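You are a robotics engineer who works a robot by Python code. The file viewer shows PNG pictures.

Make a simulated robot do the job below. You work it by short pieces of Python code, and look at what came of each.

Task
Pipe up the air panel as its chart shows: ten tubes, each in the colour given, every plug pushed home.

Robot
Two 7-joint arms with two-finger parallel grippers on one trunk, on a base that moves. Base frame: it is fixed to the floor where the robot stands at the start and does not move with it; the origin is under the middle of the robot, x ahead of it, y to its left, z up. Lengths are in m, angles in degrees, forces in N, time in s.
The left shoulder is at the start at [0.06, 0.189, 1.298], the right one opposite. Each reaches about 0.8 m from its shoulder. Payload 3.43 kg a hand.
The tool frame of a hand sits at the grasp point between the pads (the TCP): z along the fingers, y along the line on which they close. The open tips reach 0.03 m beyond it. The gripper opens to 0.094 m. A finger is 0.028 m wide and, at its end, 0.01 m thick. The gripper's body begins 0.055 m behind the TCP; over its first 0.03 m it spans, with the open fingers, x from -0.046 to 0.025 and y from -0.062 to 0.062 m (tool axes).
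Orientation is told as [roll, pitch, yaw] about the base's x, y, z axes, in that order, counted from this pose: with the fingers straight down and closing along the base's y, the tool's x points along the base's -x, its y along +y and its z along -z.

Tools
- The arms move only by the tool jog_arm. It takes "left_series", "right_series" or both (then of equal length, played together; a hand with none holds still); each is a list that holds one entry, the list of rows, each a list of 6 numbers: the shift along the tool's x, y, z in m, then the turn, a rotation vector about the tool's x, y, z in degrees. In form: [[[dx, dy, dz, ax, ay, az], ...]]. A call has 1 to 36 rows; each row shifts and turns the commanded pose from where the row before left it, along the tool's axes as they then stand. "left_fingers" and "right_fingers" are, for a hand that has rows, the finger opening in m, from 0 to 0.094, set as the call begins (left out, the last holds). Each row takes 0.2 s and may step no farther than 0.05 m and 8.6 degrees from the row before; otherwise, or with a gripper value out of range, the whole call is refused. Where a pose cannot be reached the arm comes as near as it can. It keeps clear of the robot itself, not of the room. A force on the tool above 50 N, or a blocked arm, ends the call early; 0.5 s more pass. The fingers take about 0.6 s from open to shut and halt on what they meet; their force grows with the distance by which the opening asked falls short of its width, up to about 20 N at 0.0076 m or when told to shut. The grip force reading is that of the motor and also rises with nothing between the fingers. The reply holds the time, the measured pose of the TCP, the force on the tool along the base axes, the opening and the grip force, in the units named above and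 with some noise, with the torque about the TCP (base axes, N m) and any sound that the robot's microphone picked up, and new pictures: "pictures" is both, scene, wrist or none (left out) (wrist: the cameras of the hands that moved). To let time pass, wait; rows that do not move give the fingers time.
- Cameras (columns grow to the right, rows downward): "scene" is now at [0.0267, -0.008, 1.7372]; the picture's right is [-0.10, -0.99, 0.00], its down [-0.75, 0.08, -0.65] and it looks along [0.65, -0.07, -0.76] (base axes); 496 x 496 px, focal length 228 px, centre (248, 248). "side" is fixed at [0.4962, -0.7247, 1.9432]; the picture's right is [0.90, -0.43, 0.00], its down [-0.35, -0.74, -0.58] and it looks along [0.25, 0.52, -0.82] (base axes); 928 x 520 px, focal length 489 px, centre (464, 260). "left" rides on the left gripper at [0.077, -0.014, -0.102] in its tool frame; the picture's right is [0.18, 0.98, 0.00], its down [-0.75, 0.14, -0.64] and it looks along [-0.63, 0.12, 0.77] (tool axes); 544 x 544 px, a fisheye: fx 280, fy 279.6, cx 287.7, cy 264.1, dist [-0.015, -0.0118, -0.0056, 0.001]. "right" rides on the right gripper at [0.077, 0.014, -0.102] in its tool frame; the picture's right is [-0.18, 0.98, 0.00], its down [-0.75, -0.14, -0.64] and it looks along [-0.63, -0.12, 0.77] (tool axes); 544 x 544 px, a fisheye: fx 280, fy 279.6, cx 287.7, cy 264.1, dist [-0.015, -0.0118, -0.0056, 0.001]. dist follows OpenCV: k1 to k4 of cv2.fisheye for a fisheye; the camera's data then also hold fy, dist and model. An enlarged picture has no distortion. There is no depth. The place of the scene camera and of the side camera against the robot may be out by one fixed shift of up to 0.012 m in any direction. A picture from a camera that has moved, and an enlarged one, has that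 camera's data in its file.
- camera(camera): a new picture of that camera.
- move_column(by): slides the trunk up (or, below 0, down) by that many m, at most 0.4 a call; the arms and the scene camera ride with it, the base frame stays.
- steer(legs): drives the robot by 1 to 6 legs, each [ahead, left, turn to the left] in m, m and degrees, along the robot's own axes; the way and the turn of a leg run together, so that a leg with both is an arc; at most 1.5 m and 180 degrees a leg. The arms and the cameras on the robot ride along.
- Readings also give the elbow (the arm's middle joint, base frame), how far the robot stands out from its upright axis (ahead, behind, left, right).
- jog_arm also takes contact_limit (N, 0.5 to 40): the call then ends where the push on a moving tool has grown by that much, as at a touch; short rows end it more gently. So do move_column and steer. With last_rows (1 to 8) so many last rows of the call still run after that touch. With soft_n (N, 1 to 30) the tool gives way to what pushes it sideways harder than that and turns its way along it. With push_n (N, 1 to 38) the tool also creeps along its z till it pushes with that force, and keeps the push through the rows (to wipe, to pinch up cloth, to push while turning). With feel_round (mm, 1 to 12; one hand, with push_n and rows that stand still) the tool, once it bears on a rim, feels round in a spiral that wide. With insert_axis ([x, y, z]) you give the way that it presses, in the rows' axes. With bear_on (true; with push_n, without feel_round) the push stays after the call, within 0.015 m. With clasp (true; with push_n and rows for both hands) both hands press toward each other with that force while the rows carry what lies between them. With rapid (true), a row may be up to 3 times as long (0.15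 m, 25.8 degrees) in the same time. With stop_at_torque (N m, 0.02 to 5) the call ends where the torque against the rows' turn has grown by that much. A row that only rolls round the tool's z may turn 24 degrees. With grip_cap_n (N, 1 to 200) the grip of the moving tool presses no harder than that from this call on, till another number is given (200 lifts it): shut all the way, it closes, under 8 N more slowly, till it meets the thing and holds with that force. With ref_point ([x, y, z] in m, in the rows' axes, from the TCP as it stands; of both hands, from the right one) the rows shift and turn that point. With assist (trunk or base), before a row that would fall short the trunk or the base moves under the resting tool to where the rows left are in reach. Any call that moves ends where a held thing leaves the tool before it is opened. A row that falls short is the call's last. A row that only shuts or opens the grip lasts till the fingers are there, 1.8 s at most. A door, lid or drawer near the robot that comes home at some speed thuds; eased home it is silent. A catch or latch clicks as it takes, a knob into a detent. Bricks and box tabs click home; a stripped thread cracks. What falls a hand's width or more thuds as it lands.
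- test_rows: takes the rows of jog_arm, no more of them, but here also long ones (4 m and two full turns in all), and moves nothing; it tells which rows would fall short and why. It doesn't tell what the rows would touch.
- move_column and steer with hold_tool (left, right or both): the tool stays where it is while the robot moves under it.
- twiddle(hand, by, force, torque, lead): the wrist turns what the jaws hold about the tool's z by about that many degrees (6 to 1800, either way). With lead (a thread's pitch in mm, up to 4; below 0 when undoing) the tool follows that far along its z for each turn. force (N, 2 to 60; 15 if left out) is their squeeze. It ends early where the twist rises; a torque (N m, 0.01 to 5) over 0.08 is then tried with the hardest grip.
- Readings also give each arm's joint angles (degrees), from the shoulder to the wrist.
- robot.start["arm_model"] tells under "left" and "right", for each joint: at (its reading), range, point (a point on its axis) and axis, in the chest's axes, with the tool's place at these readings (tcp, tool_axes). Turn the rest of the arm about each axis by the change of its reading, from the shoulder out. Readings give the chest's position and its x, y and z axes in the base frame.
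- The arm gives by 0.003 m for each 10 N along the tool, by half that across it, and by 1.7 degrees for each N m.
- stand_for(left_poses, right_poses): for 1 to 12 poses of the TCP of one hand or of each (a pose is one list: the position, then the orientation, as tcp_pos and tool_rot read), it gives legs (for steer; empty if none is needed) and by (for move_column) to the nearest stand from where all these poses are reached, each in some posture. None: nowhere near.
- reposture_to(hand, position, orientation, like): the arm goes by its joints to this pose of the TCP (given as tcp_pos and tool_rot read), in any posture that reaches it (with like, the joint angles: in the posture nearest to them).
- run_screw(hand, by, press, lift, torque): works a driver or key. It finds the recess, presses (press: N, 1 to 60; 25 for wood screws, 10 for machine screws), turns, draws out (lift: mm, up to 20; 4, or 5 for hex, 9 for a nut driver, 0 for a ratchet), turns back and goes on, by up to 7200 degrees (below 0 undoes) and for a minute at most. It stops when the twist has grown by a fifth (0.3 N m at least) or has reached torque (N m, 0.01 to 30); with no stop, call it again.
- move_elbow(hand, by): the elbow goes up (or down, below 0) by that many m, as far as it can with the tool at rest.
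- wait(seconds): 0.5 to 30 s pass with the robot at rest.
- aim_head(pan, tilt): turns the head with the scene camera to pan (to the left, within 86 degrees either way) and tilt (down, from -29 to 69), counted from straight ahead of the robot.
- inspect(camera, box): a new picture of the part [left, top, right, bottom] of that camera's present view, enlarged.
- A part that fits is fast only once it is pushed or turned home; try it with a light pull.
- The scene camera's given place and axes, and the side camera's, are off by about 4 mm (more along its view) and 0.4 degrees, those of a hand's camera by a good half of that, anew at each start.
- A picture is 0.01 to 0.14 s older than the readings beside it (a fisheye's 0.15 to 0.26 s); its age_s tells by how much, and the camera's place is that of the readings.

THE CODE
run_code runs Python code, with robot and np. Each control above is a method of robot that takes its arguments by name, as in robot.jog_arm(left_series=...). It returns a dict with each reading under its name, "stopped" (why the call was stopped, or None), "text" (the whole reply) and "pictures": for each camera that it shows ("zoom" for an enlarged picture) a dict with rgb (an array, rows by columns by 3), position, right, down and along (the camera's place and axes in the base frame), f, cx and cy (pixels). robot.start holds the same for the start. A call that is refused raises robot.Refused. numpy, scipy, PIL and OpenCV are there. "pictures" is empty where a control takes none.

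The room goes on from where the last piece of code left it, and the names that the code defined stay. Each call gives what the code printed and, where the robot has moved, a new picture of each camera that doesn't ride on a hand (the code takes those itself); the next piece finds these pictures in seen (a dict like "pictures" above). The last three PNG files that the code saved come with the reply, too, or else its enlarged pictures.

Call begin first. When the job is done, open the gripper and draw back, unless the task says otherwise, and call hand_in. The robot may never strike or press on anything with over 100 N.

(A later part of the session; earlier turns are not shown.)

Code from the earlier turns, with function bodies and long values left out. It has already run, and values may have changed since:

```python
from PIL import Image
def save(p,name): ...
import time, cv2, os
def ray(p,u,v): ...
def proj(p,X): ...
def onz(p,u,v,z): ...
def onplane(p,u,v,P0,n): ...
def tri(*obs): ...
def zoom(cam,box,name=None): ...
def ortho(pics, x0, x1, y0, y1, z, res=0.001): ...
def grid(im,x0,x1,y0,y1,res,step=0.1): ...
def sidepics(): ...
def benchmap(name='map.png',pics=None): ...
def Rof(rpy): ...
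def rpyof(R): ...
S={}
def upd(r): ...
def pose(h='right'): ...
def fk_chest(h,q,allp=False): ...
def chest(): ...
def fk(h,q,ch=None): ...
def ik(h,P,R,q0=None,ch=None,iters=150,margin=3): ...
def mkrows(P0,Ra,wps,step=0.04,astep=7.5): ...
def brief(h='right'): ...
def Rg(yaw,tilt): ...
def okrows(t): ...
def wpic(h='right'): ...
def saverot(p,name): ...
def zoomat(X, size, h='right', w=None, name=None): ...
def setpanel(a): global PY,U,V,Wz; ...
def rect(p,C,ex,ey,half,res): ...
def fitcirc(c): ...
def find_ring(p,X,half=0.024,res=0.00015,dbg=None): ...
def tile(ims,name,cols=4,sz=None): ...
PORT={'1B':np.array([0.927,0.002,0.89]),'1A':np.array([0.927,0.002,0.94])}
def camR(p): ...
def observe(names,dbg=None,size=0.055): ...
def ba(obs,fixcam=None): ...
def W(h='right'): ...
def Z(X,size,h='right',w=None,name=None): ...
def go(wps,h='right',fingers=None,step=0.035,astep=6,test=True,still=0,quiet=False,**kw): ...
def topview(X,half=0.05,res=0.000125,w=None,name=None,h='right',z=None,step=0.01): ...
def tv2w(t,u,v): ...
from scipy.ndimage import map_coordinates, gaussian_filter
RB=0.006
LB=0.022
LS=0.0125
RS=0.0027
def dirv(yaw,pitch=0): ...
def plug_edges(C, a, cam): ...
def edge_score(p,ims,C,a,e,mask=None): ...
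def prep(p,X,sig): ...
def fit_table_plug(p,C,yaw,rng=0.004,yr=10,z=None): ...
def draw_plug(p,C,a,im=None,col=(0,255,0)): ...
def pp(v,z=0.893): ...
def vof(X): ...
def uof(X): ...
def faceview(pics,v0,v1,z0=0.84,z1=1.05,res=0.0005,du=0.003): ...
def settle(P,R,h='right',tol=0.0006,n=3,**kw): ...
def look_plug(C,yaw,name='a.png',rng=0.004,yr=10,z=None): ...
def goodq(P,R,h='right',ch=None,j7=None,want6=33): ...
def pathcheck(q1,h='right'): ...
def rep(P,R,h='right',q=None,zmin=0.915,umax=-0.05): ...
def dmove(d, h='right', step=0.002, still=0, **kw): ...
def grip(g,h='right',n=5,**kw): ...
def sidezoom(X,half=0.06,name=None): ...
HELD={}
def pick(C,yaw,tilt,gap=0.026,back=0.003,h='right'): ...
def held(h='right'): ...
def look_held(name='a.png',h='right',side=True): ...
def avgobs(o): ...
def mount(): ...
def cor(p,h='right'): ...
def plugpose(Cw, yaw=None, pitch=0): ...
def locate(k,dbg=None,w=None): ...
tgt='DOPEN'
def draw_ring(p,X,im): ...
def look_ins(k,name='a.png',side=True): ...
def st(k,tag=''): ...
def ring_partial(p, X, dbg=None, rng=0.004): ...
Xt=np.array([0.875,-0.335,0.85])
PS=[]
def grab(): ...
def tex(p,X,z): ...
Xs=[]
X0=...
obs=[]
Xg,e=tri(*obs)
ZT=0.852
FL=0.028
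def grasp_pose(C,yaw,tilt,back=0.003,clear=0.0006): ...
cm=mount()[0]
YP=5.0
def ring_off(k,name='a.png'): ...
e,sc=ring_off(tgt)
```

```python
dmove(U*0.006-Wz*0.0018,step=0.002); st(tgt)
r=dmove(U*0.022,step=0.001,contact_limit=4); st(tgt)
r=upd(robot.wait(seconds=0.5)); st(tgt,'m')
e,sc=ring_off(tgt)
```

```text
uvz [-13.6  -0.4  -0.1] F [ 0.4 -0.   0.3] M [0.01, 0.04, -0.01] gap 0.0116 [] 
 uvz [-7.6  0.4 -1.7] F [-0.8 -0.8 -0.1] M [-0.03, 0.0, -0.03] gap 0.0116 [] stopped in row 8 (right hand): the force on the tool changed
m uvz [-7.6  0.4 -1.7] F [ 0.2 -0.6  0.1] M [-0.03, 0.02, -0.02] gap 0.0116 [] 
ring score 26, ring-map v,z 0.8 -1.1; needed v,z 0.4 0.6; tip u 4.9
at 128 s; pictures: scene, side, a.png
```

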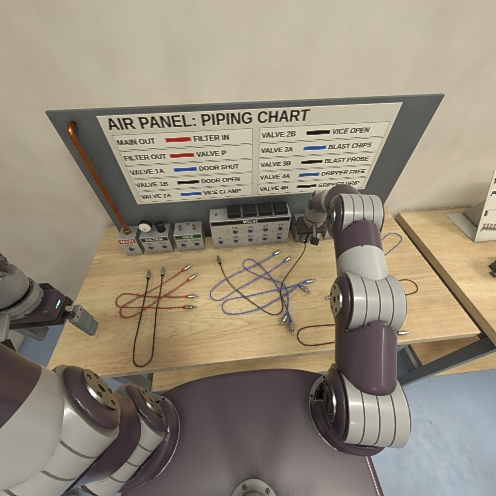

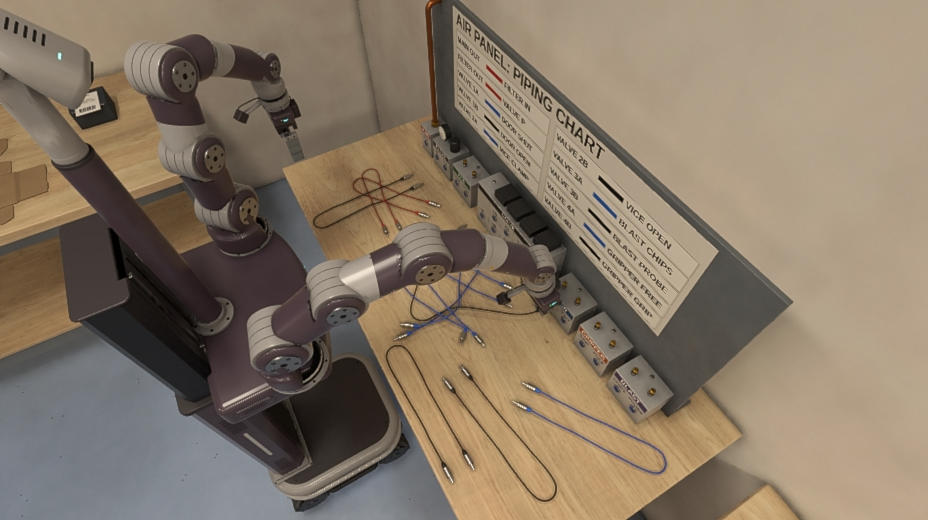

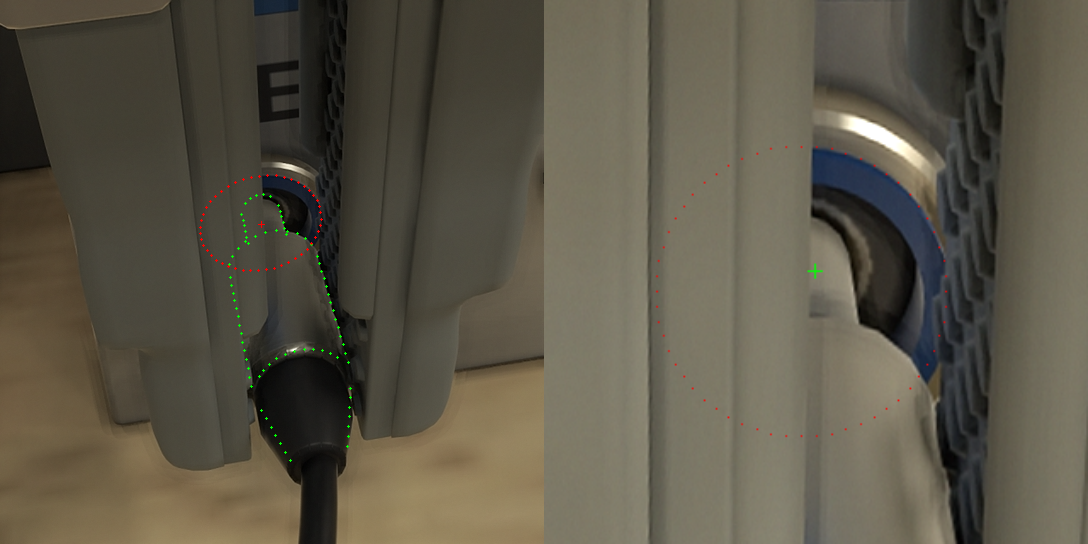

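```python
for i in range(8):
    r=dmove(U*0.001,step=0.001,still=3); st(tgt,'m')
    if np.linalg.norm(S['right_mean force'])>14: break
e,sc=ring_off(tgt)
```

```text
m uvz [-7.1  0.4 -1.7] F [-1.5 -0.3  0.2] M [0.0, 0.01, -0.01] gap 0.0116 [] 
m uvz [-5.9  0.4 -1.4] F [-1.7 -0.2  0.5] M [-0.01, 0.06, -0.03] gap 0.0116 [] 
m uvz [-5.   0.2 -1.3] F [-3.   0.1  0.3] M [-0.04, 0.08, -0.03] gap 0.0116 [] 
m uvz [-5.1 -0.2 -0.4] F [-4.2  0.2  0.3] M [-0.03, 0.09, -0.03] gap 0.0116 [] 
m uvz [-3.3  0.2 -0.7] F [-3.4  0.2  0. ] M [-0.02, 0.09, -0.03] gap 0.0116 [] 
m uvz [-2.8  0.3 -0.6] F [-4.2  0.4 -0. ] M [0.01, 0.1, -0.02] gap 0.0116 [] 
m uvz [-2.2 -1.4 -0.4] F [-5.3 -0.  -0.2] M [-0.01, 0.12, -0.01] gap 0.0116 [] 
m uvz [-1.7 -1.4 -0.5] F [-6.4  0.3  0.4] M [-0.02, 0.18, -0.03] gap 0.0116 [] 
ring score 21, ring-map v,z -1.1 0.3; needed v,z 0.4 0.9; tip u 10.8
at 135 s; pictures: scene, side, a.png
```

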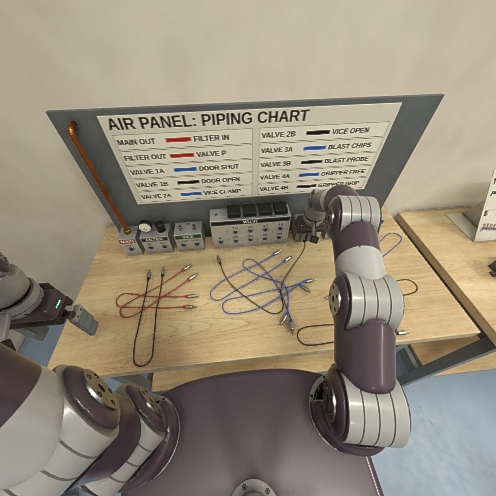

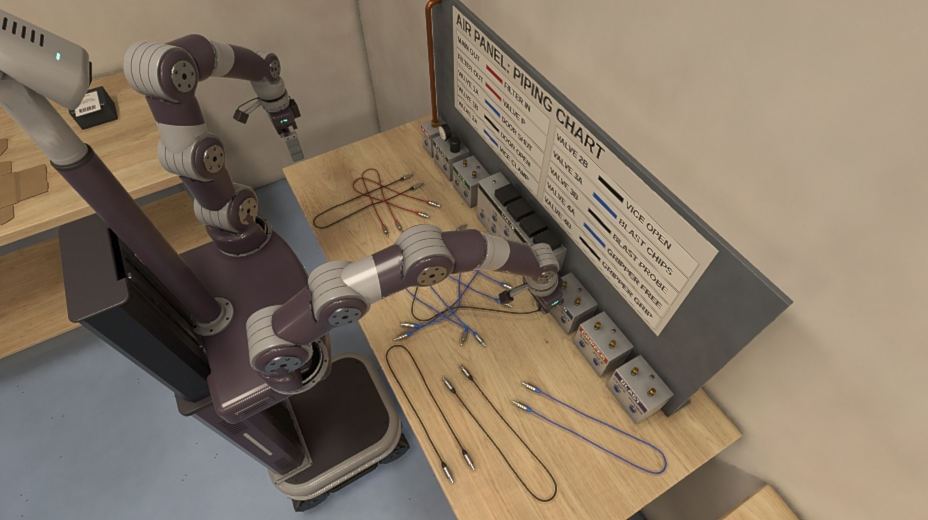

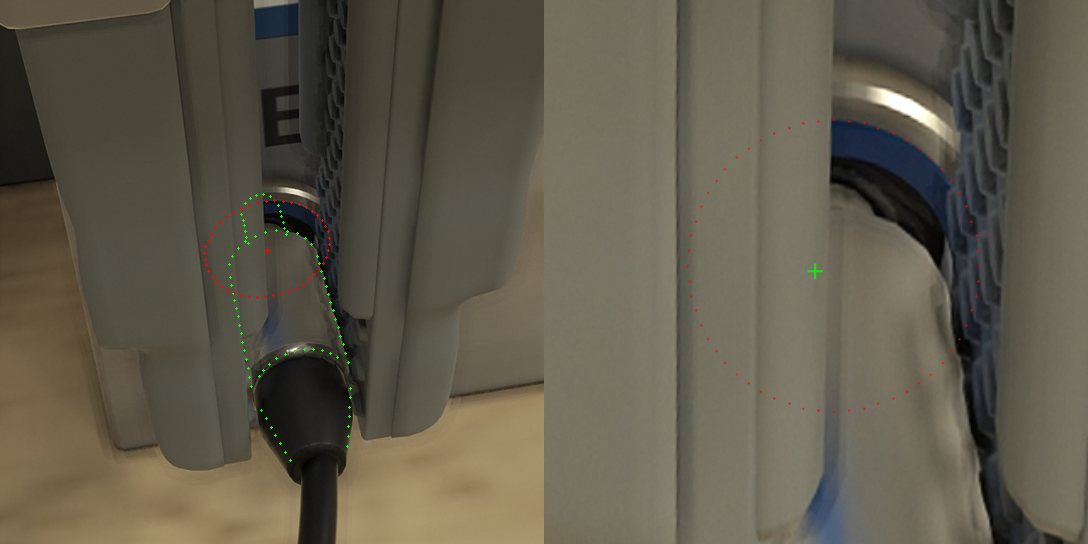

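```python
for i in range(14):
    r=dmove(U*0.001,step=0.001,still=3); st(tgt,'m')
    extra=[k for k in r.keys() if k not in robot.start and 'mean force' not in k and 'allow' not in k]
    if extra: print({k:r[k] for k in extra})
    if np.linalg.norm(S['right_mean force'])>20: break
e,sc=ring_off(tgt)
```

```text
m uvz [ 0.2 -0.7 -0.4] F [-8.  -1.3  0.7] M [-0.05, 0.2, -0.04] gap 0.0116 [] 
m uvz [ 0.6 -0.7 -0.5] F [-9.1 -1.6  0.8] M [-0.04, 0.22, -0.06] gap 0.0116 [] 
m uvz [ 0.6 -0.5 -0.8] F [-10.6  -2.3   0.7] M [-0.06, 0.19, -0.05] gap 0.0116 [] 
m uvz [ 0.4 -0.9 -1. ] F [-12.4  -1.9   0.9] M [-0.08, 0.29, -0.08] gap 0.0116 [] 
m uvz [ 0.6 -1.  -1. ] F [-13.7  -1.6   0.9] M [-0.06, 0.31, -0.09] gap 0.0116 [] 
m uvz [ 4.2  0.4 -1.4] F [-9.9 -1.8  0.1] M [-0.1, 0.24, -0.07] gap 0.0116 ['heard: snap'] 
{'heard': 'snap'}
m uvz [ 4.1  0.4 -1.4] F [-11.8   0.2   1. ] M [-0.04, 0.26, -0.07] gap 0.0116 [] 
m uvz [ 4.2  0.4 -1.4] F [-12.9   0.6   0.1] M [-0.03, 0.26, -0.07] gap 0.0116 [] 
m uvz [ 4.2  0.4 -1.4] F [-15.1  -1.5   1.6] M [-0.07, 0.28, -0.09] gap 0.0116 [] 
m uvz [ 4.2  0.4 -1.4] F [-17.6  -2.    1.9] M [-0.01, 0.34, -0.06] gap 0.0116 [] 
m uvz [ 4.3  0.4 -1.3] F [-17.3  -1.9   1.6] M [-0.07, 0.39, -0.12] gap 0.0116 [] 
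m uvz [ 4.1  0.4 -1.4] F [-20.2  -1.3   1. ] M [-0.02, 0.45, -0.08] gap 0.0116 [] 
ring score 18, ring-map v,z 1.1 0.0; needed v,z 0.7 1.8; tip u 16.6
at 146 s; pictures: scene, side, a.png
```

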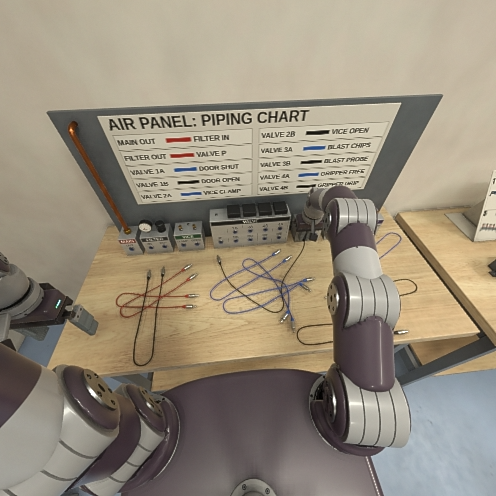

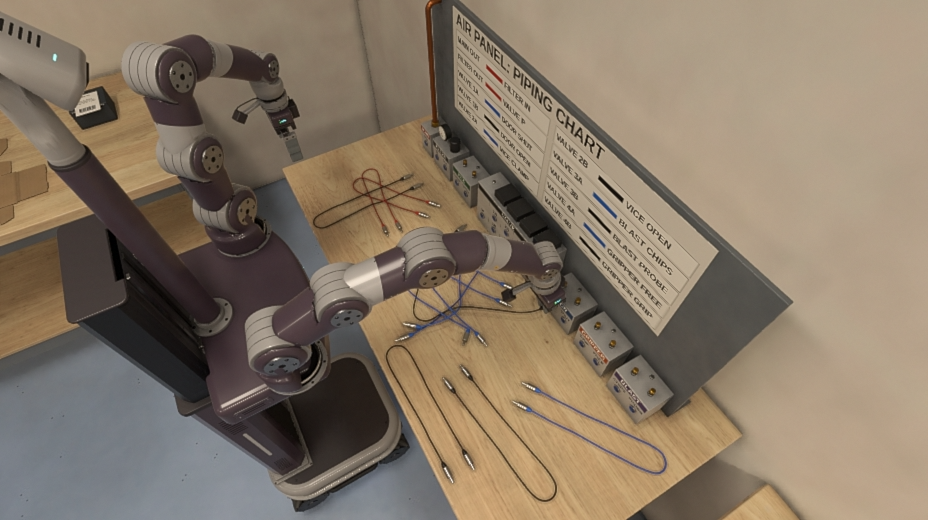

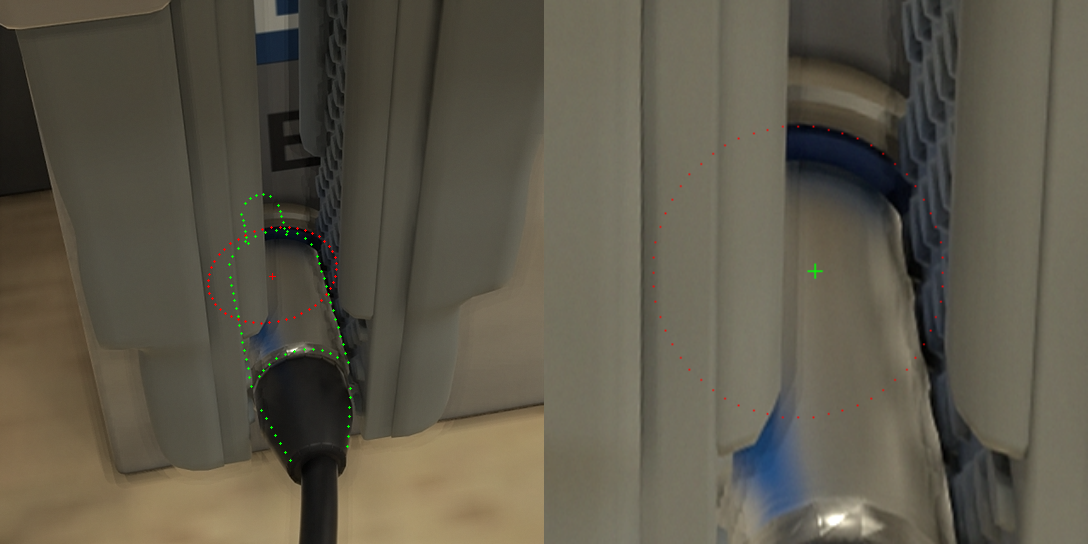

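```python
def Fm(): 
    F=np.array(S['right_mean force']); return np.array([F@U,F@V,F[2]])
def unload_pull(k):
    for i in range(6):
        F=Fm()
        if F[0]>-1.5: break
        dmove(U*max(-0.006,F[0]/2800),step=0.002,still=3); st(k,'m unload')
    for i in range(5):
        dmove(-U*0.001,step=0.001,still=3); st(k,'m pull')
        if Fm()[0]>3.0: break
    ok=Fm()[0]>3.0
    dmove(U*min(0.002,max(0,Fm()[0]/2500)),step=0.001,still=1)
    return ok
print(unload_pull(tgt))
grip(0.024); dmove(-U*0.006+Wz*0.012,step=0.005); dmove(-U*0.02+Wz*0.04,step=0.015,still=2,fingers=0.05); print(brief())
def look_port(k,name='a.png'):
    w=W(); p=Z(PORT[k]-U*0.012,0.075,w=w); im=draw_plug(p,PORT[k]+U*0.0035,U)
    tile([im[::-1,::-1],sidezoom(PORT[k])['rgb'][:,204:724]],name)
look_port(tgt)
```

```text
m unload uvz [ 4.2  0.4 -1.4] F [-9.8  0.1  0.6] M [-0.04, 0.3, -0.09] gap 0.0116 [] 
m unload uvz [ 4.2  0.4 -1.5] F [-1.5 -0.5 -0.3] M [-0.08, 0.03, -0.11] gap 0.0116 [] 
m unload uvz [ 4.1  0.4 -1.5] F [ 0.2 -0.2 -0.3] M [-0.08, 0.02, -0.05] gap 0.0116 [] 
m pull uvz [ 4.1  0.4 -1.5] F [ 2.8 -0.6 -0.4] M [-0.01, -0.04, -0.08] gap 0.0116 [] 
m pull uvz [ 4.2  0.3 -1.5] F [ 5.  -0.7 -1.1] M [-0.07, -0.11, -0.09] gap 0.0116 [] 
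True
right t=155.2 pos[0.8996, -0.2621, 0.9687] rot[0.0, -12.6, 4.8] F[-0.8, 0.5, 0.1] gap 0.0497 grip 0.1 q[11.0, 45.1, 9.1, 71.2, 3.7, 42.3, -13.6] stop=None
at 155 s; pictures: scene, side, a.png
```

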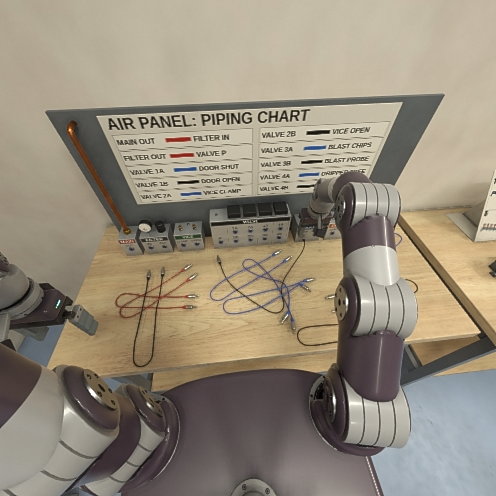

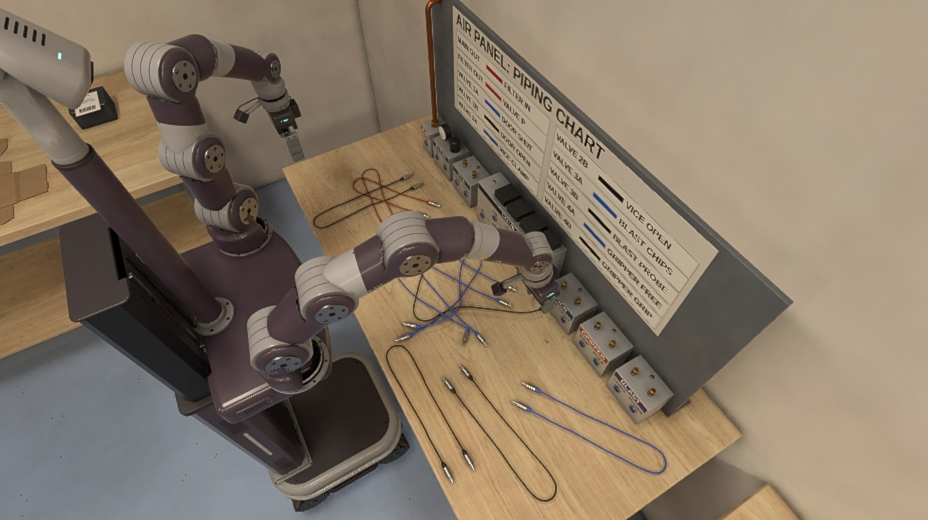

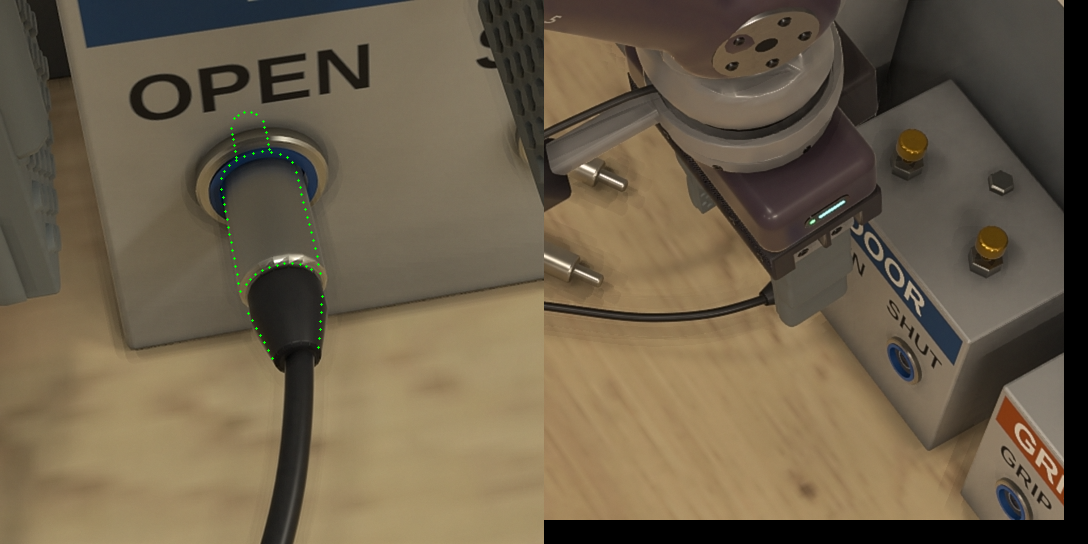

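```python
DONE={'DOPEN':'black'}
go([([0.85,-0.26,1.02],Rg(5,10)),([0.74,-0.05,1.05],Rg(5,0))],fingers=0.094,still=2)
def wristmap(x0,x1,y0,y1,res=0.0005,name='a.png',n=2):
    w=W(); pics=[w]
    for x in np.linspace(x0,x1,2*n+1)[1::2]:
        for y in np.linspace(y0,y1,2*n+1)[1::2]:
            u,v=proj(w,[x,y,ZT])
            if 40<u<504 and 40<v<330:
                try: pics.append(Z([x,y,ZT],1.15*max(x1-x0,y1-y0)/n,w=w))
                except Exception as e: pass
    im=ortho(pics,x0,x1,y0,y1,ZT+0.005,res); Image.fromarray(grid(im,x0,x1,y0,y1,res,0.05)).save(name); return pics
wristmap(0.5,0.95,-0.3,0.2);
```

```text
right t=158.8 pos[0.7404, -0.0521, 1.049] rot[-0.2, -0.2, 5.0] F[-0.3, 0.4, 0.5] gap 0.0938 grip 0.0 q[-17.7, 21.9, 11.4, 91.9, -0.3, 54.7, 17.5] stop=None
at 159 s; pictures: scene, side, a.png
```

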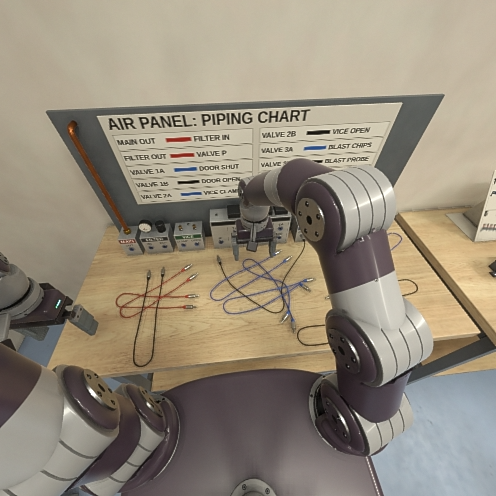

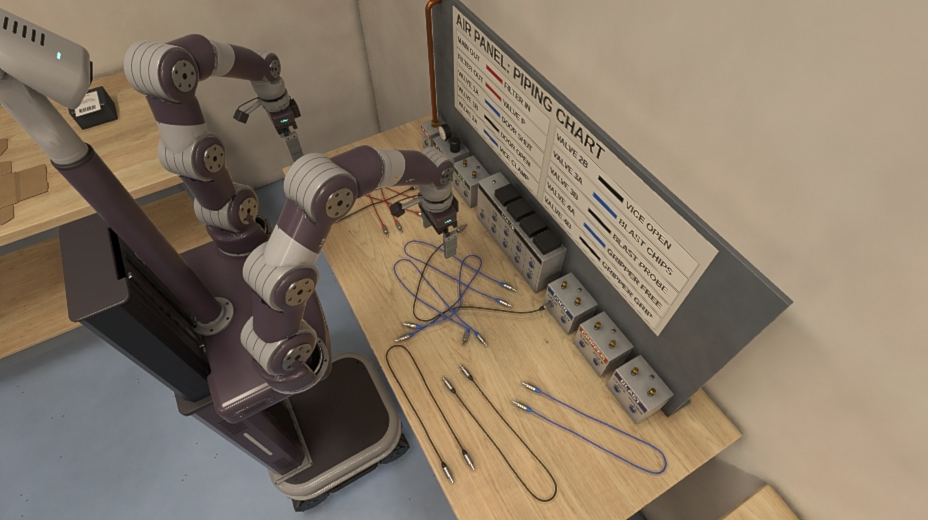

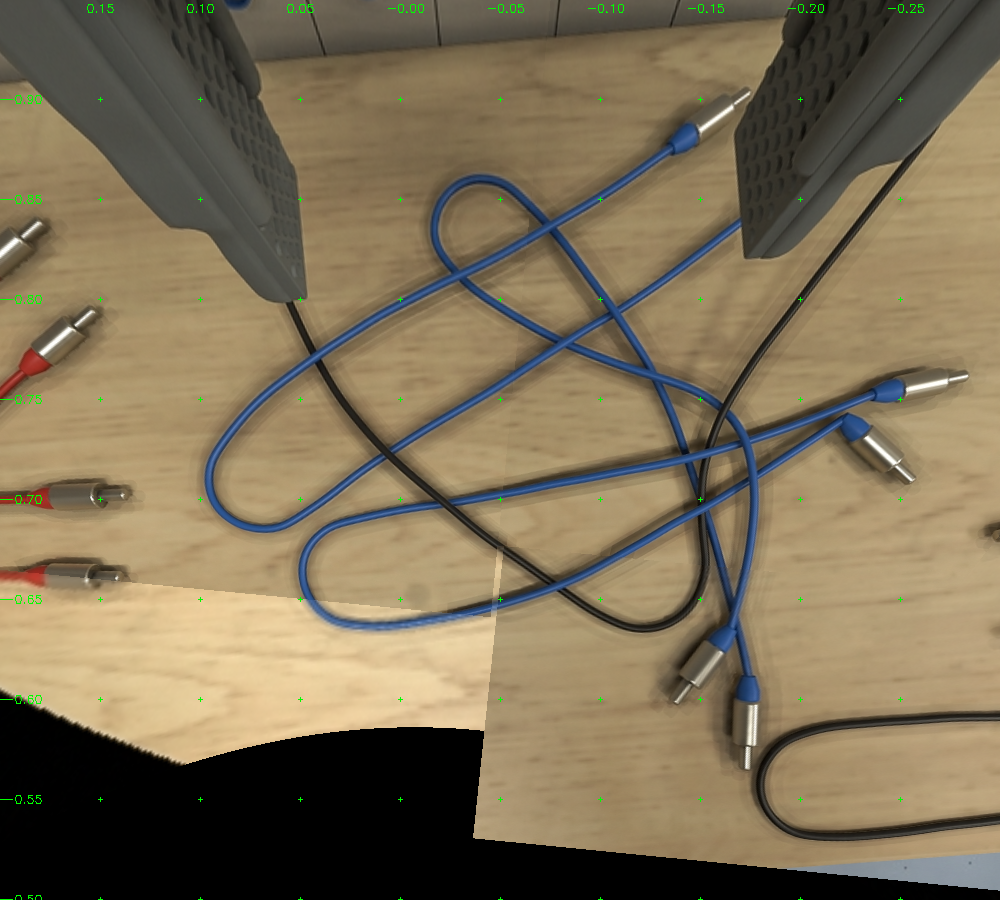

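```python
UCH=uof(S['chest position']); print('chest u',UCH)
def stand(v,hold=None,u=None):
    c=np.array(S['chest position']); hd=np.radians(S['robot x, y, heading'][2]); tg=pp(v)+U*(UCH if u is None else u); d=(tg-c)[:2]
    a=d@[np.cos(hd),np.sin(hd)]; l=d@[-np.sin(hd),np.cos(hd)]
    kw={'hold_tool':hold} if hold else {}
    turn=YP-np.degrees(hd); turn=turn if abs(turn)>1.0 else 0
    r=upd(robot.steer(legs=[[float(a),float(l),float(turn)]],**kw)); print('stand',S['robot x, y, heading'],'u,v %.3f %.3f'%(uof(S['chest position']),vof(S['chest position'])),S['stopped'])
def pick(C,yaw,tilt,gap=0.026,back=0.003,h='right'):
    P,R=grasp_pose(C,yaw,tilt,back)
    go((P+[0,0,0.008],R),h,fingers=gap,still=0,quiet=True,step=0.006,contact_limit=3)
    if S['stopped']: print('EARLY TOUCH',brief(h)); return False
    r=dmove([0,0,-0.013],h,step=0.0008,contact_limit=2.0); dz=(pose(h)[0][2]-P[2])*1000; print('touch',bool(S['stopped']),'dz vs plan %.1f'%dz,'xy err',np.round((pose(h)[0]-P)[:2]*1e3,1))
    if dz>2.2: print('HIGH TOUCH'); return False
    dmove([0,0,0.0004],h,still=1)
    Pg,Rg_=pose(h); Pg[2]=P[2]-0.0003; grip(0.0,h); print('grip',S[h+'_finger_gap'],S[h+'_grip_force'])
    Cl=Rg_.T@(np.array([C[0],C[1],ZT+RB])-Pg); print('plug in tool',Cl*1000); Cl[1]=0
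    al=Rg_.T@dirv(yaw); al[1]=0; al/=np.linalg.norm(al)
    HELD.clear(); HELD.update(C=Cl,a=al,tilt=tilt); return 0.0095<S[h+'_finger_gap']<0.0135
def approach(C,yaw,tilt,via=None,gap=0.05,rng=0.004,yr=10,name='a.png'):
    C=np.array([C[0],C[1],ZT+RB]); P,R=grasp_pose(C,yaw,tilt)
    go((via or [])+[(P+[0,0,0.08],R),(P+[0,0,0.035],R)],fingers=gap,still=2)
    return look_plug(C,yaw,name,rng,yr)
stand(0.09)
C,yaw=approach([0.858,0.077],18,20)
```

```text
chest u -0.6402499888933694
stand [0.2737, 0.0412, 4.9] u,v -0.640 0.091 None
right t=162.2 pos[0.8335, 0.0673, 0.9163] rot[0.1, -19.8, 17.9] F[-0.2, -0.8, 1.3] gap 0.0499 grip 0.2 q[-19.4, 40.2, 18.8, 80.8, -5.8, 20.5, 11.3] stop=None
plug [0.8652 0.0796 0.858 ] 16.5 score 0.70 moved [7.2 2.6 0. ]
at 162 s; pictures: scene, side, a.png
```

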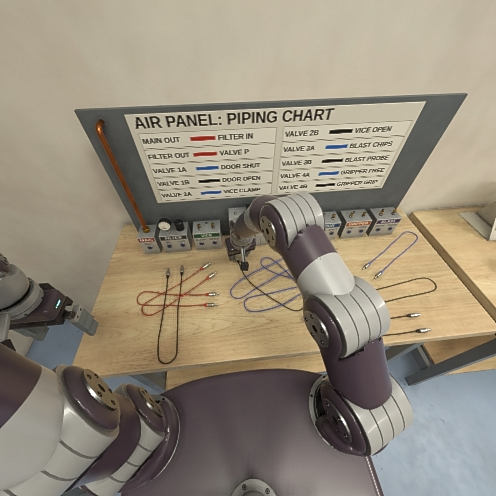

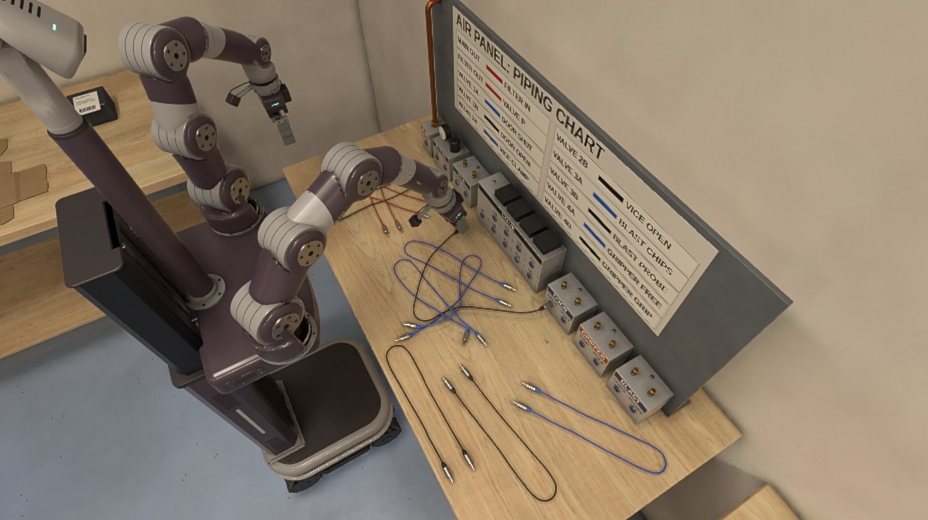

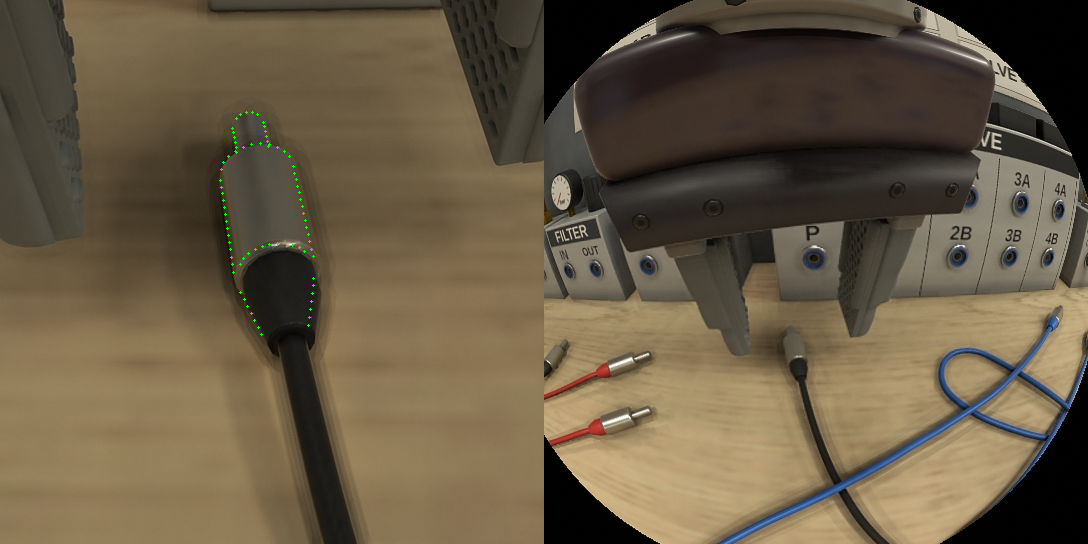

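```python
ok=pick(C,yaw,20); print(ok)
dmove([-0.01,0,0.034],step=0.01,still=2); print(brief())
def look_held(name='a.png',h='right'):
    C,a=held(h); w=W(h); p=Z(C-a*0.008,0.045,h,w); raw=np.clip(p['rgb']*1.4,0,255).astype(np.uint8); im=draw_plug(p,C,a,raw.copy())[::-1,::-1]
    tile([im,raw[::-1,::-1]],name); return p
p1=look_held()
```

```text
touch True dz vs plan -0.9 xy err [-1.3 -0. ]
grip 0.0116 19.9
plug in tool [-14.5295  -0.525   32.3181]
True
right t=170.5 pos[0.8311, 0.073, 0.9169] rot[0.1, -19.9, 16.5] F[0.9, -0.7, 0.3] gap 0.0116 grip 20.0 q[-20.3, 39.9, 19.2, 80.6, -8.1, 20.7, 15.5] stop=None
at 171 s; pictures: scene, side, a.png
```

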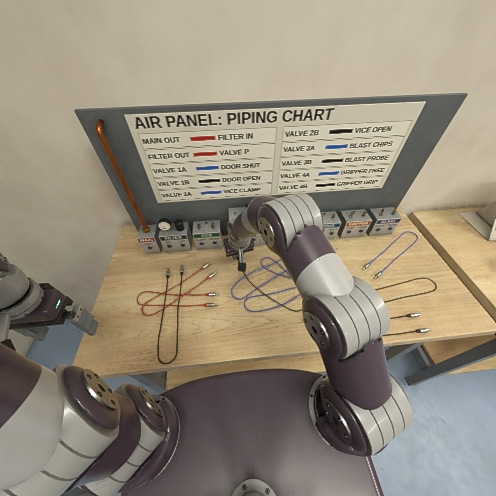

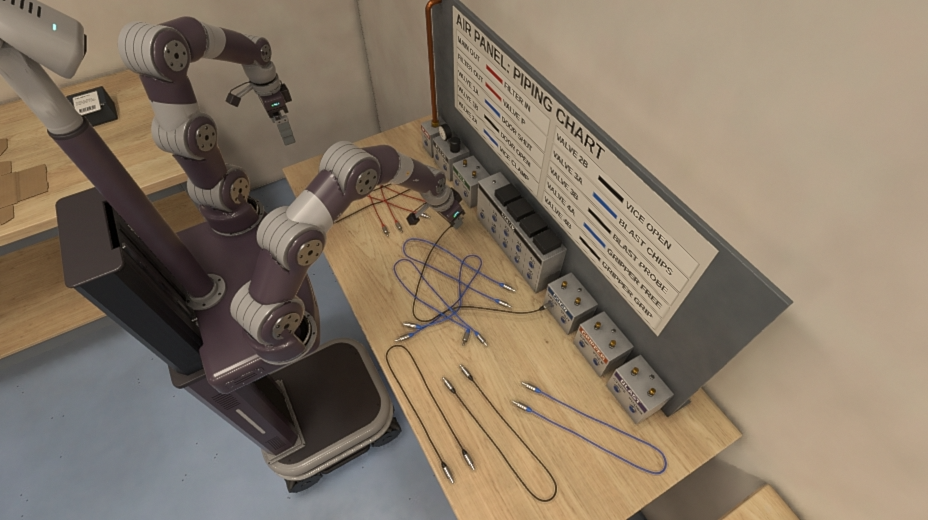

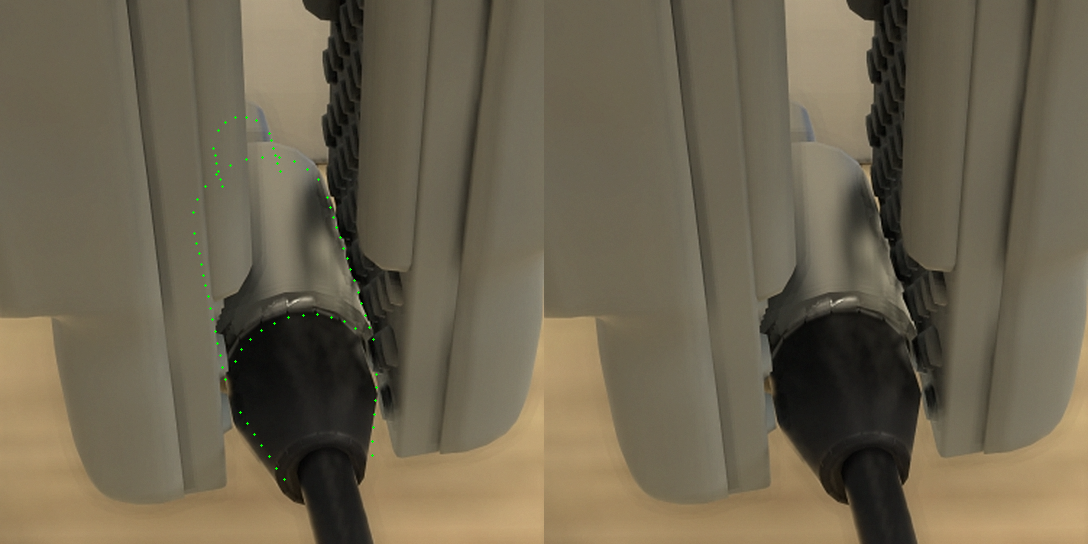

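```python
def fit_held(name='a.png',h='right',rng=0.005):
    C,a=held(h); P,R=pose(h); w=W(h); p=Z(C-a*0.008,0.045,h,w); ims=prep(p,C,0.0001); y=R[:,1]; up=np.cross(a,y); up*=np.sign(up[2])
    def arcs(C,a):
        up=np.cross(a,y); up*=np.sign(up[2]); out=[]
        for s0,r,t0,t1 in((LS-0.0006,RS-0.0002,-50,-5),(-0.0005,RB,-45,0),(-LB-0.0003,0.0055,-45,30)):
            th=np.radians(np.linspace(t0,t1,9))[:,None]; out.append(C+a*s0+r*(up*np.cos(th)+y*np.sin(th)))
        return out
    def sc(Q):
        u1=proj(p,Q+a*0.0004)-.5;u2=proj(p,Q-a*0.0004)-.5
        d=np.stack([map_coordinates(c,u1.T[::-1],order=1,mode='nearest')-map_coordinates(c,u2.T[::-1],order=1,mode='nearest') for c in ims],1)
        return np.tanh(np.linalg.norm(d*[1,3,3],axis=1)/0.5).mean()
    ds=np.arange(-rng,rng,0.0001); T=np.array([[sc(Q) for Q in arcs(C+a*d,a)] for d in ds])
    tot=T@[0.7,1,1]; i=tot.argmax(); print('held shift %.1f mm'%(ds[i]*1e3),'per-edge',np.round(ds[T.argmax(0)]*1e3,1),np.round(T.max(0),2))
    HELD['C']=HELD['C']+HELD['a']*ds[i]; C,a=held(h)
    raw=np.clip(p['rgb']*1.4,0,255).astype(np.uint8); im=draw_plug(p,C,a,raw)[::-1,::-1]
    t=np.radians(HELD['tilt']); print('shoulder ahead of finger corner %.1f mm, of box %.1f mm'%((HELD['C']@HELD['a']-0.014*np.cos(t)-FL*np.sin(t))*1e3,(HELD['C']@HELD['a']-0.046*np.cos(t)+0.061*np.sin(t))*1e3))
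    if name: Image.fromarray(np.ascontiguousarray(im[40:544,100:444])).save(name)
fit_held('b.png')
tgt='1B'
go([plugpose(PORT[tgt]-U*0.04+V*0.01),plugpose(PORT[tgt]-U*0.02,)],step=0.015,still=3); st(tgt)
e,sc=ring_off(tgt)
```

```text
held shift 2.5 mm per-edge [-4.   2.5  1.2] [0.31 0.47 0.77]
shoulder ahead of finger corner 4.5 mm, of box 4.8 mm
right t=172.6 pos[0.8723, 0.0037, 0.9185] rot[0.0, -20.4, 4.8] F[0.1, 0.4, -0.5] gap 0.0116 grip 20.5 q[-12.3, 42.6, 18.2, 76.4, -10.6, 23.2, 21.2] stop=None
 uvz [-19.5  -1.3   1.3] F [ 0.1  0.4 -0.5] M [0.02, -0.03, -0.02] gap 0.0116 [] 
ring score 31, ring-map v,z 1.1 2.2; needed v,z 2.4 0.8; tip u -7.0
at 173 s; pictures: scene, side, b.png, a.png
```

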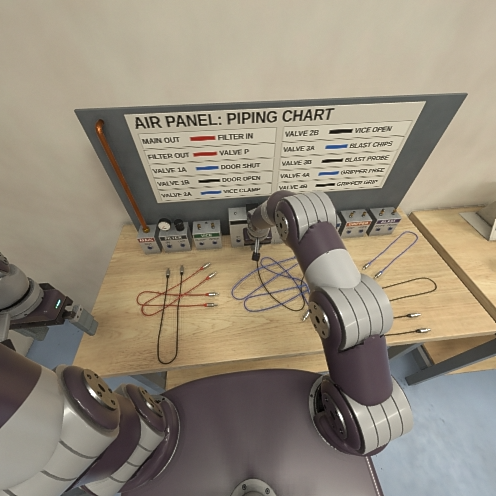

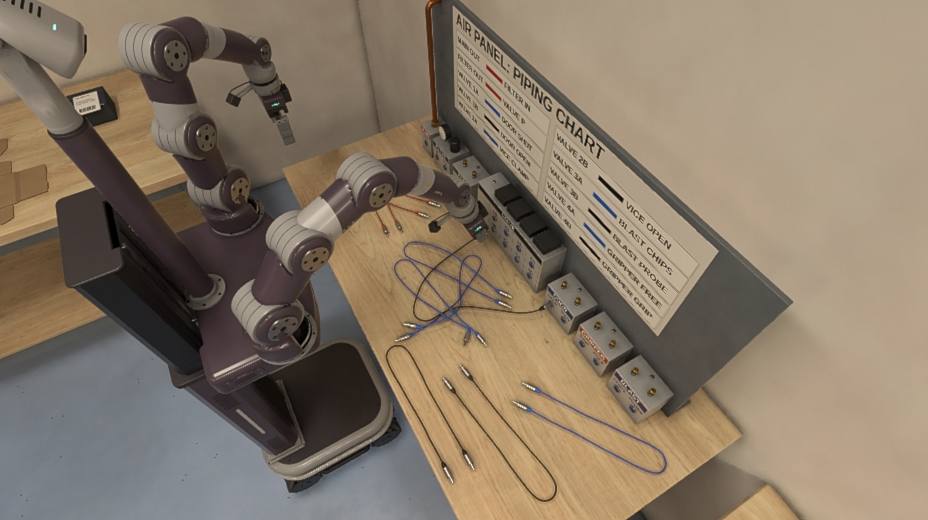

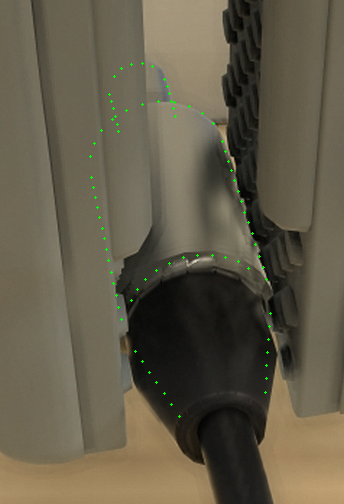

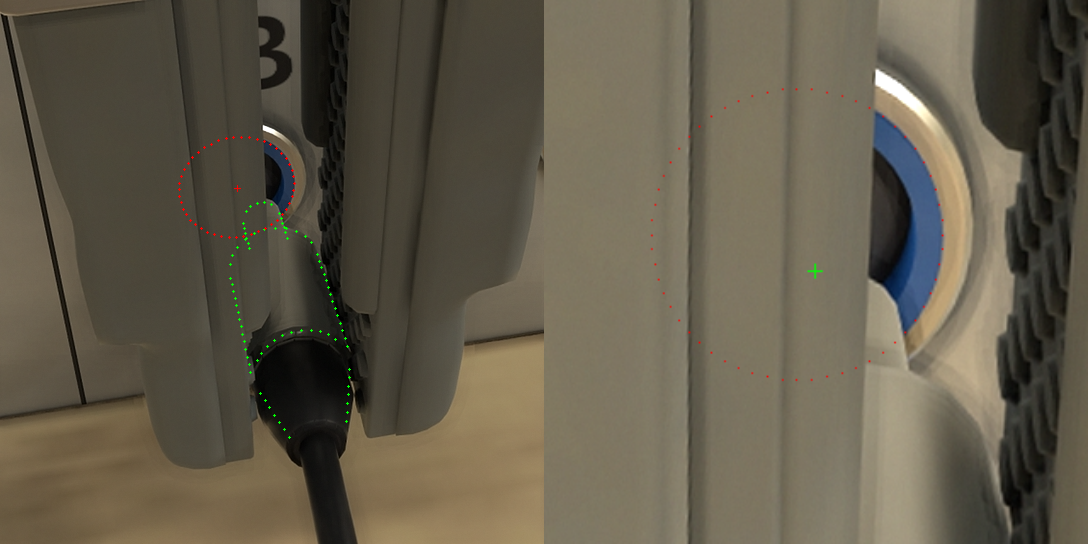

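```python
def uvz(k):
    C,a=held(); d=C-PORT[k]; return np.array([d@U,d@V,d[2]])
def ring_contact(k,dbg=None,tipu=0.0047):
    # ring offset measured with the stem tip known to rest on the face
    C,a=held(); T=C+a*LS; X=PORT[k]+U*((T-PORT[k])@U-tipu)
    w=W(); p=Z(X,0.045,w=w); Xp,sc=ring_partial(p,X,dbg); e=Xp-T
    return V*(e@V)+Wz*e[2],sc
def insert(k,e=None,name='a.png'):
    dbg=[]
    if e is not None:
        dmove(e+U*max(0,-0.0135-uvz(k)[0]),step=0.002)
    for it in range(4):
        dmove(U*(0.0-uvz(k)[0]),step=0.001,contact_limit=3); st(k,'touch')
        u0=uvz(k)[0]
        if u0>-0.0045: break
        if u0<-0.0115: print('touch too early'); tile(dbg or [W()['rgb'][::-1,::-1]],name); return False
        e,sc=ring_contact(k,dbg); print('   needed v,z %.1f %.1f score %.0f'%(e@V*1e3,e[2]*1e3,sc))
        if np.linalg.norm(e)<0.0011 or sc<8 or it==3: break
        dmove(-U*0.002,step=0.002); dmove(e,step=0.002)
    snap=False
    for i in range(20):
        r=dmove(U*0.0018,step=0.001,still=3); st(k,'m'); F=Fm()
        if 'heard' in r: snap='snap' in r['heard']
        if snap: break
        if -F[0]>8 and uvz(k)[0]<u0+0.0015 and u0<-0.0045: print('NOT ENTERING'); break
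        if -F[0]>24: print('FORCE'); break
    if snap and -Fm()[0]<14: dmove(U*0.002,step=0.001,still=3); st(k,'m seat')
    if dbg: tile(dbg,name)
    return snap
def finish(k,col,name='b.png'):
    for i in range(6):
        F=Fm()
        if F[0]>-1.5: break
        dmove(U*max(-0.006,F[0]/2800),step=0.002,still=3)
    u0=uvz(k)[0]
    for i in range(5):
        dmove(-U*0.001,step=0.001,still=3)
        if Fm()[0]>3.0: break
    ok=Fm()[0]>3.0 and uvz(k)[0]>u0-0.002; st(k,'m pull')
    if not ok: print('DID NOT HOLD'); return False
    dmove(U*min(0.002,max(0,Fm()[0]/2500)),step=0.001,still=1)
    grip(0.022); dmove(-U*0.006+Wz*0.012,step=0.005); dmove(-U*0.022+Wz*0.04,step=0.015,still=2); grip(0.05,n=3)
    DONE[k]=col; w=W(); p=Z(PORT[k]-U*0.012,0.08,w=w); tile([p['rgb'][::-1,::-1],w['rgb'][::-1,::-1]],name,sz=420); print('DONE',DONE); return True
if insert(tgt,e): finish(tgt,'black')
```

```text
touch uvz [-5.4  1.9  2.3] F [-1.2 -0.2  0. ] M [0.01, 0.02, 0.02] gap 0.0116 [] stopped in row 12 (right hand): the force on the tool change
   needed v,z -1.0 -2.3 score 19
touch uvz [-6.1  1.2  0.5] F [ 0.4 -0.1 -0.5] M [-0.05, -0.04, -0.03] gap 0.0116 [] stopped in row 6 (right hand): the force on the tool changed
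   needed v,z 0.2 -0.1 score 22
m uvz [-4.9  0.8 -1.2] F [-1.8 -0.2 -1.3] M [0.0, 0.13, 0.0] gap 0.0116 [] 
m uvz [-1.9 -0.  -0.7] F [-3.4 -0.1 -2.2] M [0.0, 0.07, 0.0] gap 0.0116 [] 
m uvz [-0.6 -0.3  0.2] F [-3.6 -1.1 -1.7] M [-0.08, 0.13, -0.09] gap 0.0116 [] 
m uvz [-0.4 -0.2  0.2] F [-4.4 -1.1 -1.1] M [-0.03, 0.12, -0.03] gap 0.0116 [] 
m uvz [ 3.7  1.2 -0. ] F [-3.6 -0.9 -1.3] M [-0.01, 0.12, -0.01] gap 0.0116 [] 
m uvz [ 4.8 -0.1 -1.2] F [-5.6 -1.2 -0.8] M [-0.05, 0.15, -0.08] gap 0.0116 [] 
m uvz [ 5.1 -0.4  0.8] F [-7.  -2.9 -0.8] M [-0.13, 0.2, -0.13] gap 0.0116 [] 
m uvz [ 5.5 -0.5 -0.4] F [-8.8 -3.1  0.6] M [-0.05, 0.19, -0.03] gap 0.0116 [] 
m uvz [ 8.2 -0.7 -0.8] F [-8.4 -1.  -0.6] M [-0.08, 0.17, -0.08] gap 0.0116 [] 
m uvz [ 7.7 -0.  -1. ] F [-8.3 -0.8 -1. ] M [-0.05, 0.18, -0.11] gap 0.0116 [] 
m uvz [ 7.8 -0.2 -0.9] F [-12.1  -0.8  -0.1] M [-0.08, 0.25, -0.08] gap 0.0116 [] 
m uvz [ 7.8  0.  -1. ] F [-16.7  -1.7   0.1] M [-0.15, -1.79, -0.26] gap 0.0116 [] 
m uvz [ 7.7 -0.  -0.9] F [-21.4  -1.1   0.5] M [-0.1, 0.37, -0.13] gap 0.0116 [] 
m uvz [ 7.8  0.1 -0.8] F [-26.5  -0.6   0.5] M [0.01, 0.41, -0.17] gap 0.0116 [] 
FORCE
at 195 s; pictures: scene, side, a.png
```

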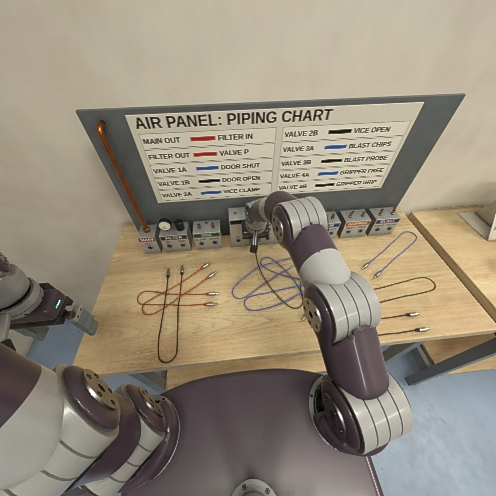

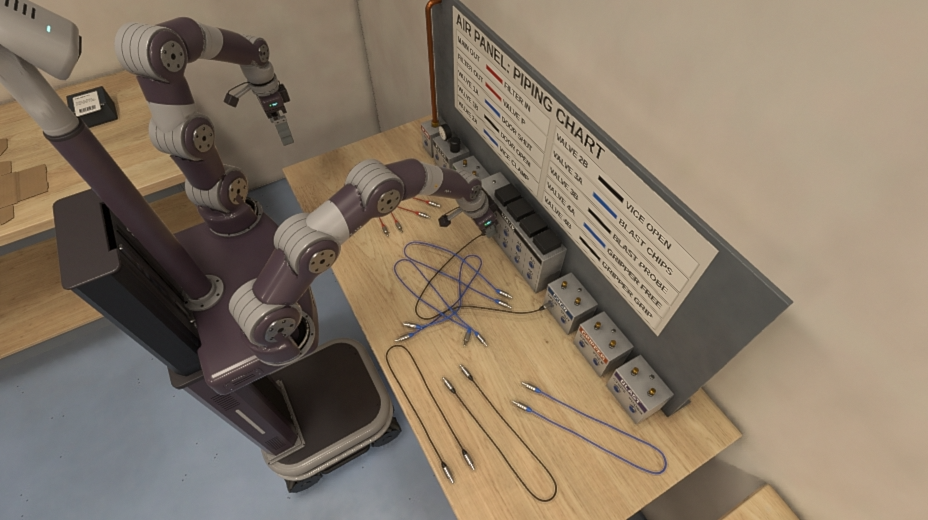

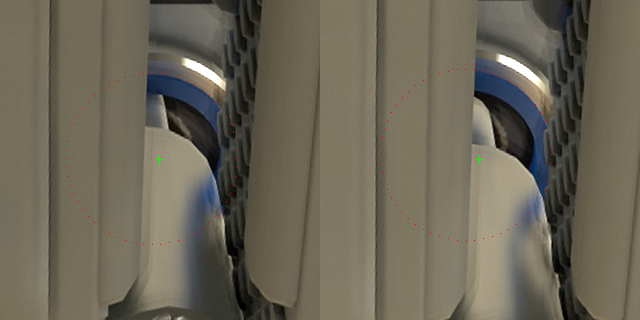

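```python
for i in range(4):
    F=Fm()
    if F[0]>-1.5: break
    dmove(U*max(-0.006,F[0]/2800),step=0.002,still=3); st(tgt,'m')
p1=look_held('a.png'); sidezoom(PORT[tgt],name='b.png')
```

```text
m uvz [ 7.7  0.  -0.8] F [-12.   -0.3   0.1] M [-0.05, 0.21, -0.15] gap 0.0116 [] 
m uvz [ 7.7  0.  -0.7] F [-4.4 -1.7 -1.4] M [-0.04, 0.1, -0.08] gap 0.0116 [] 
m uvz [ 7.7  0.  -0.7] F [ 0.5 -2.3 -1.9] M [-0.04, -0.01, -0.08] gap 0.0116 []
at 199 s; pictures: scene, side, a.png, b.png
```

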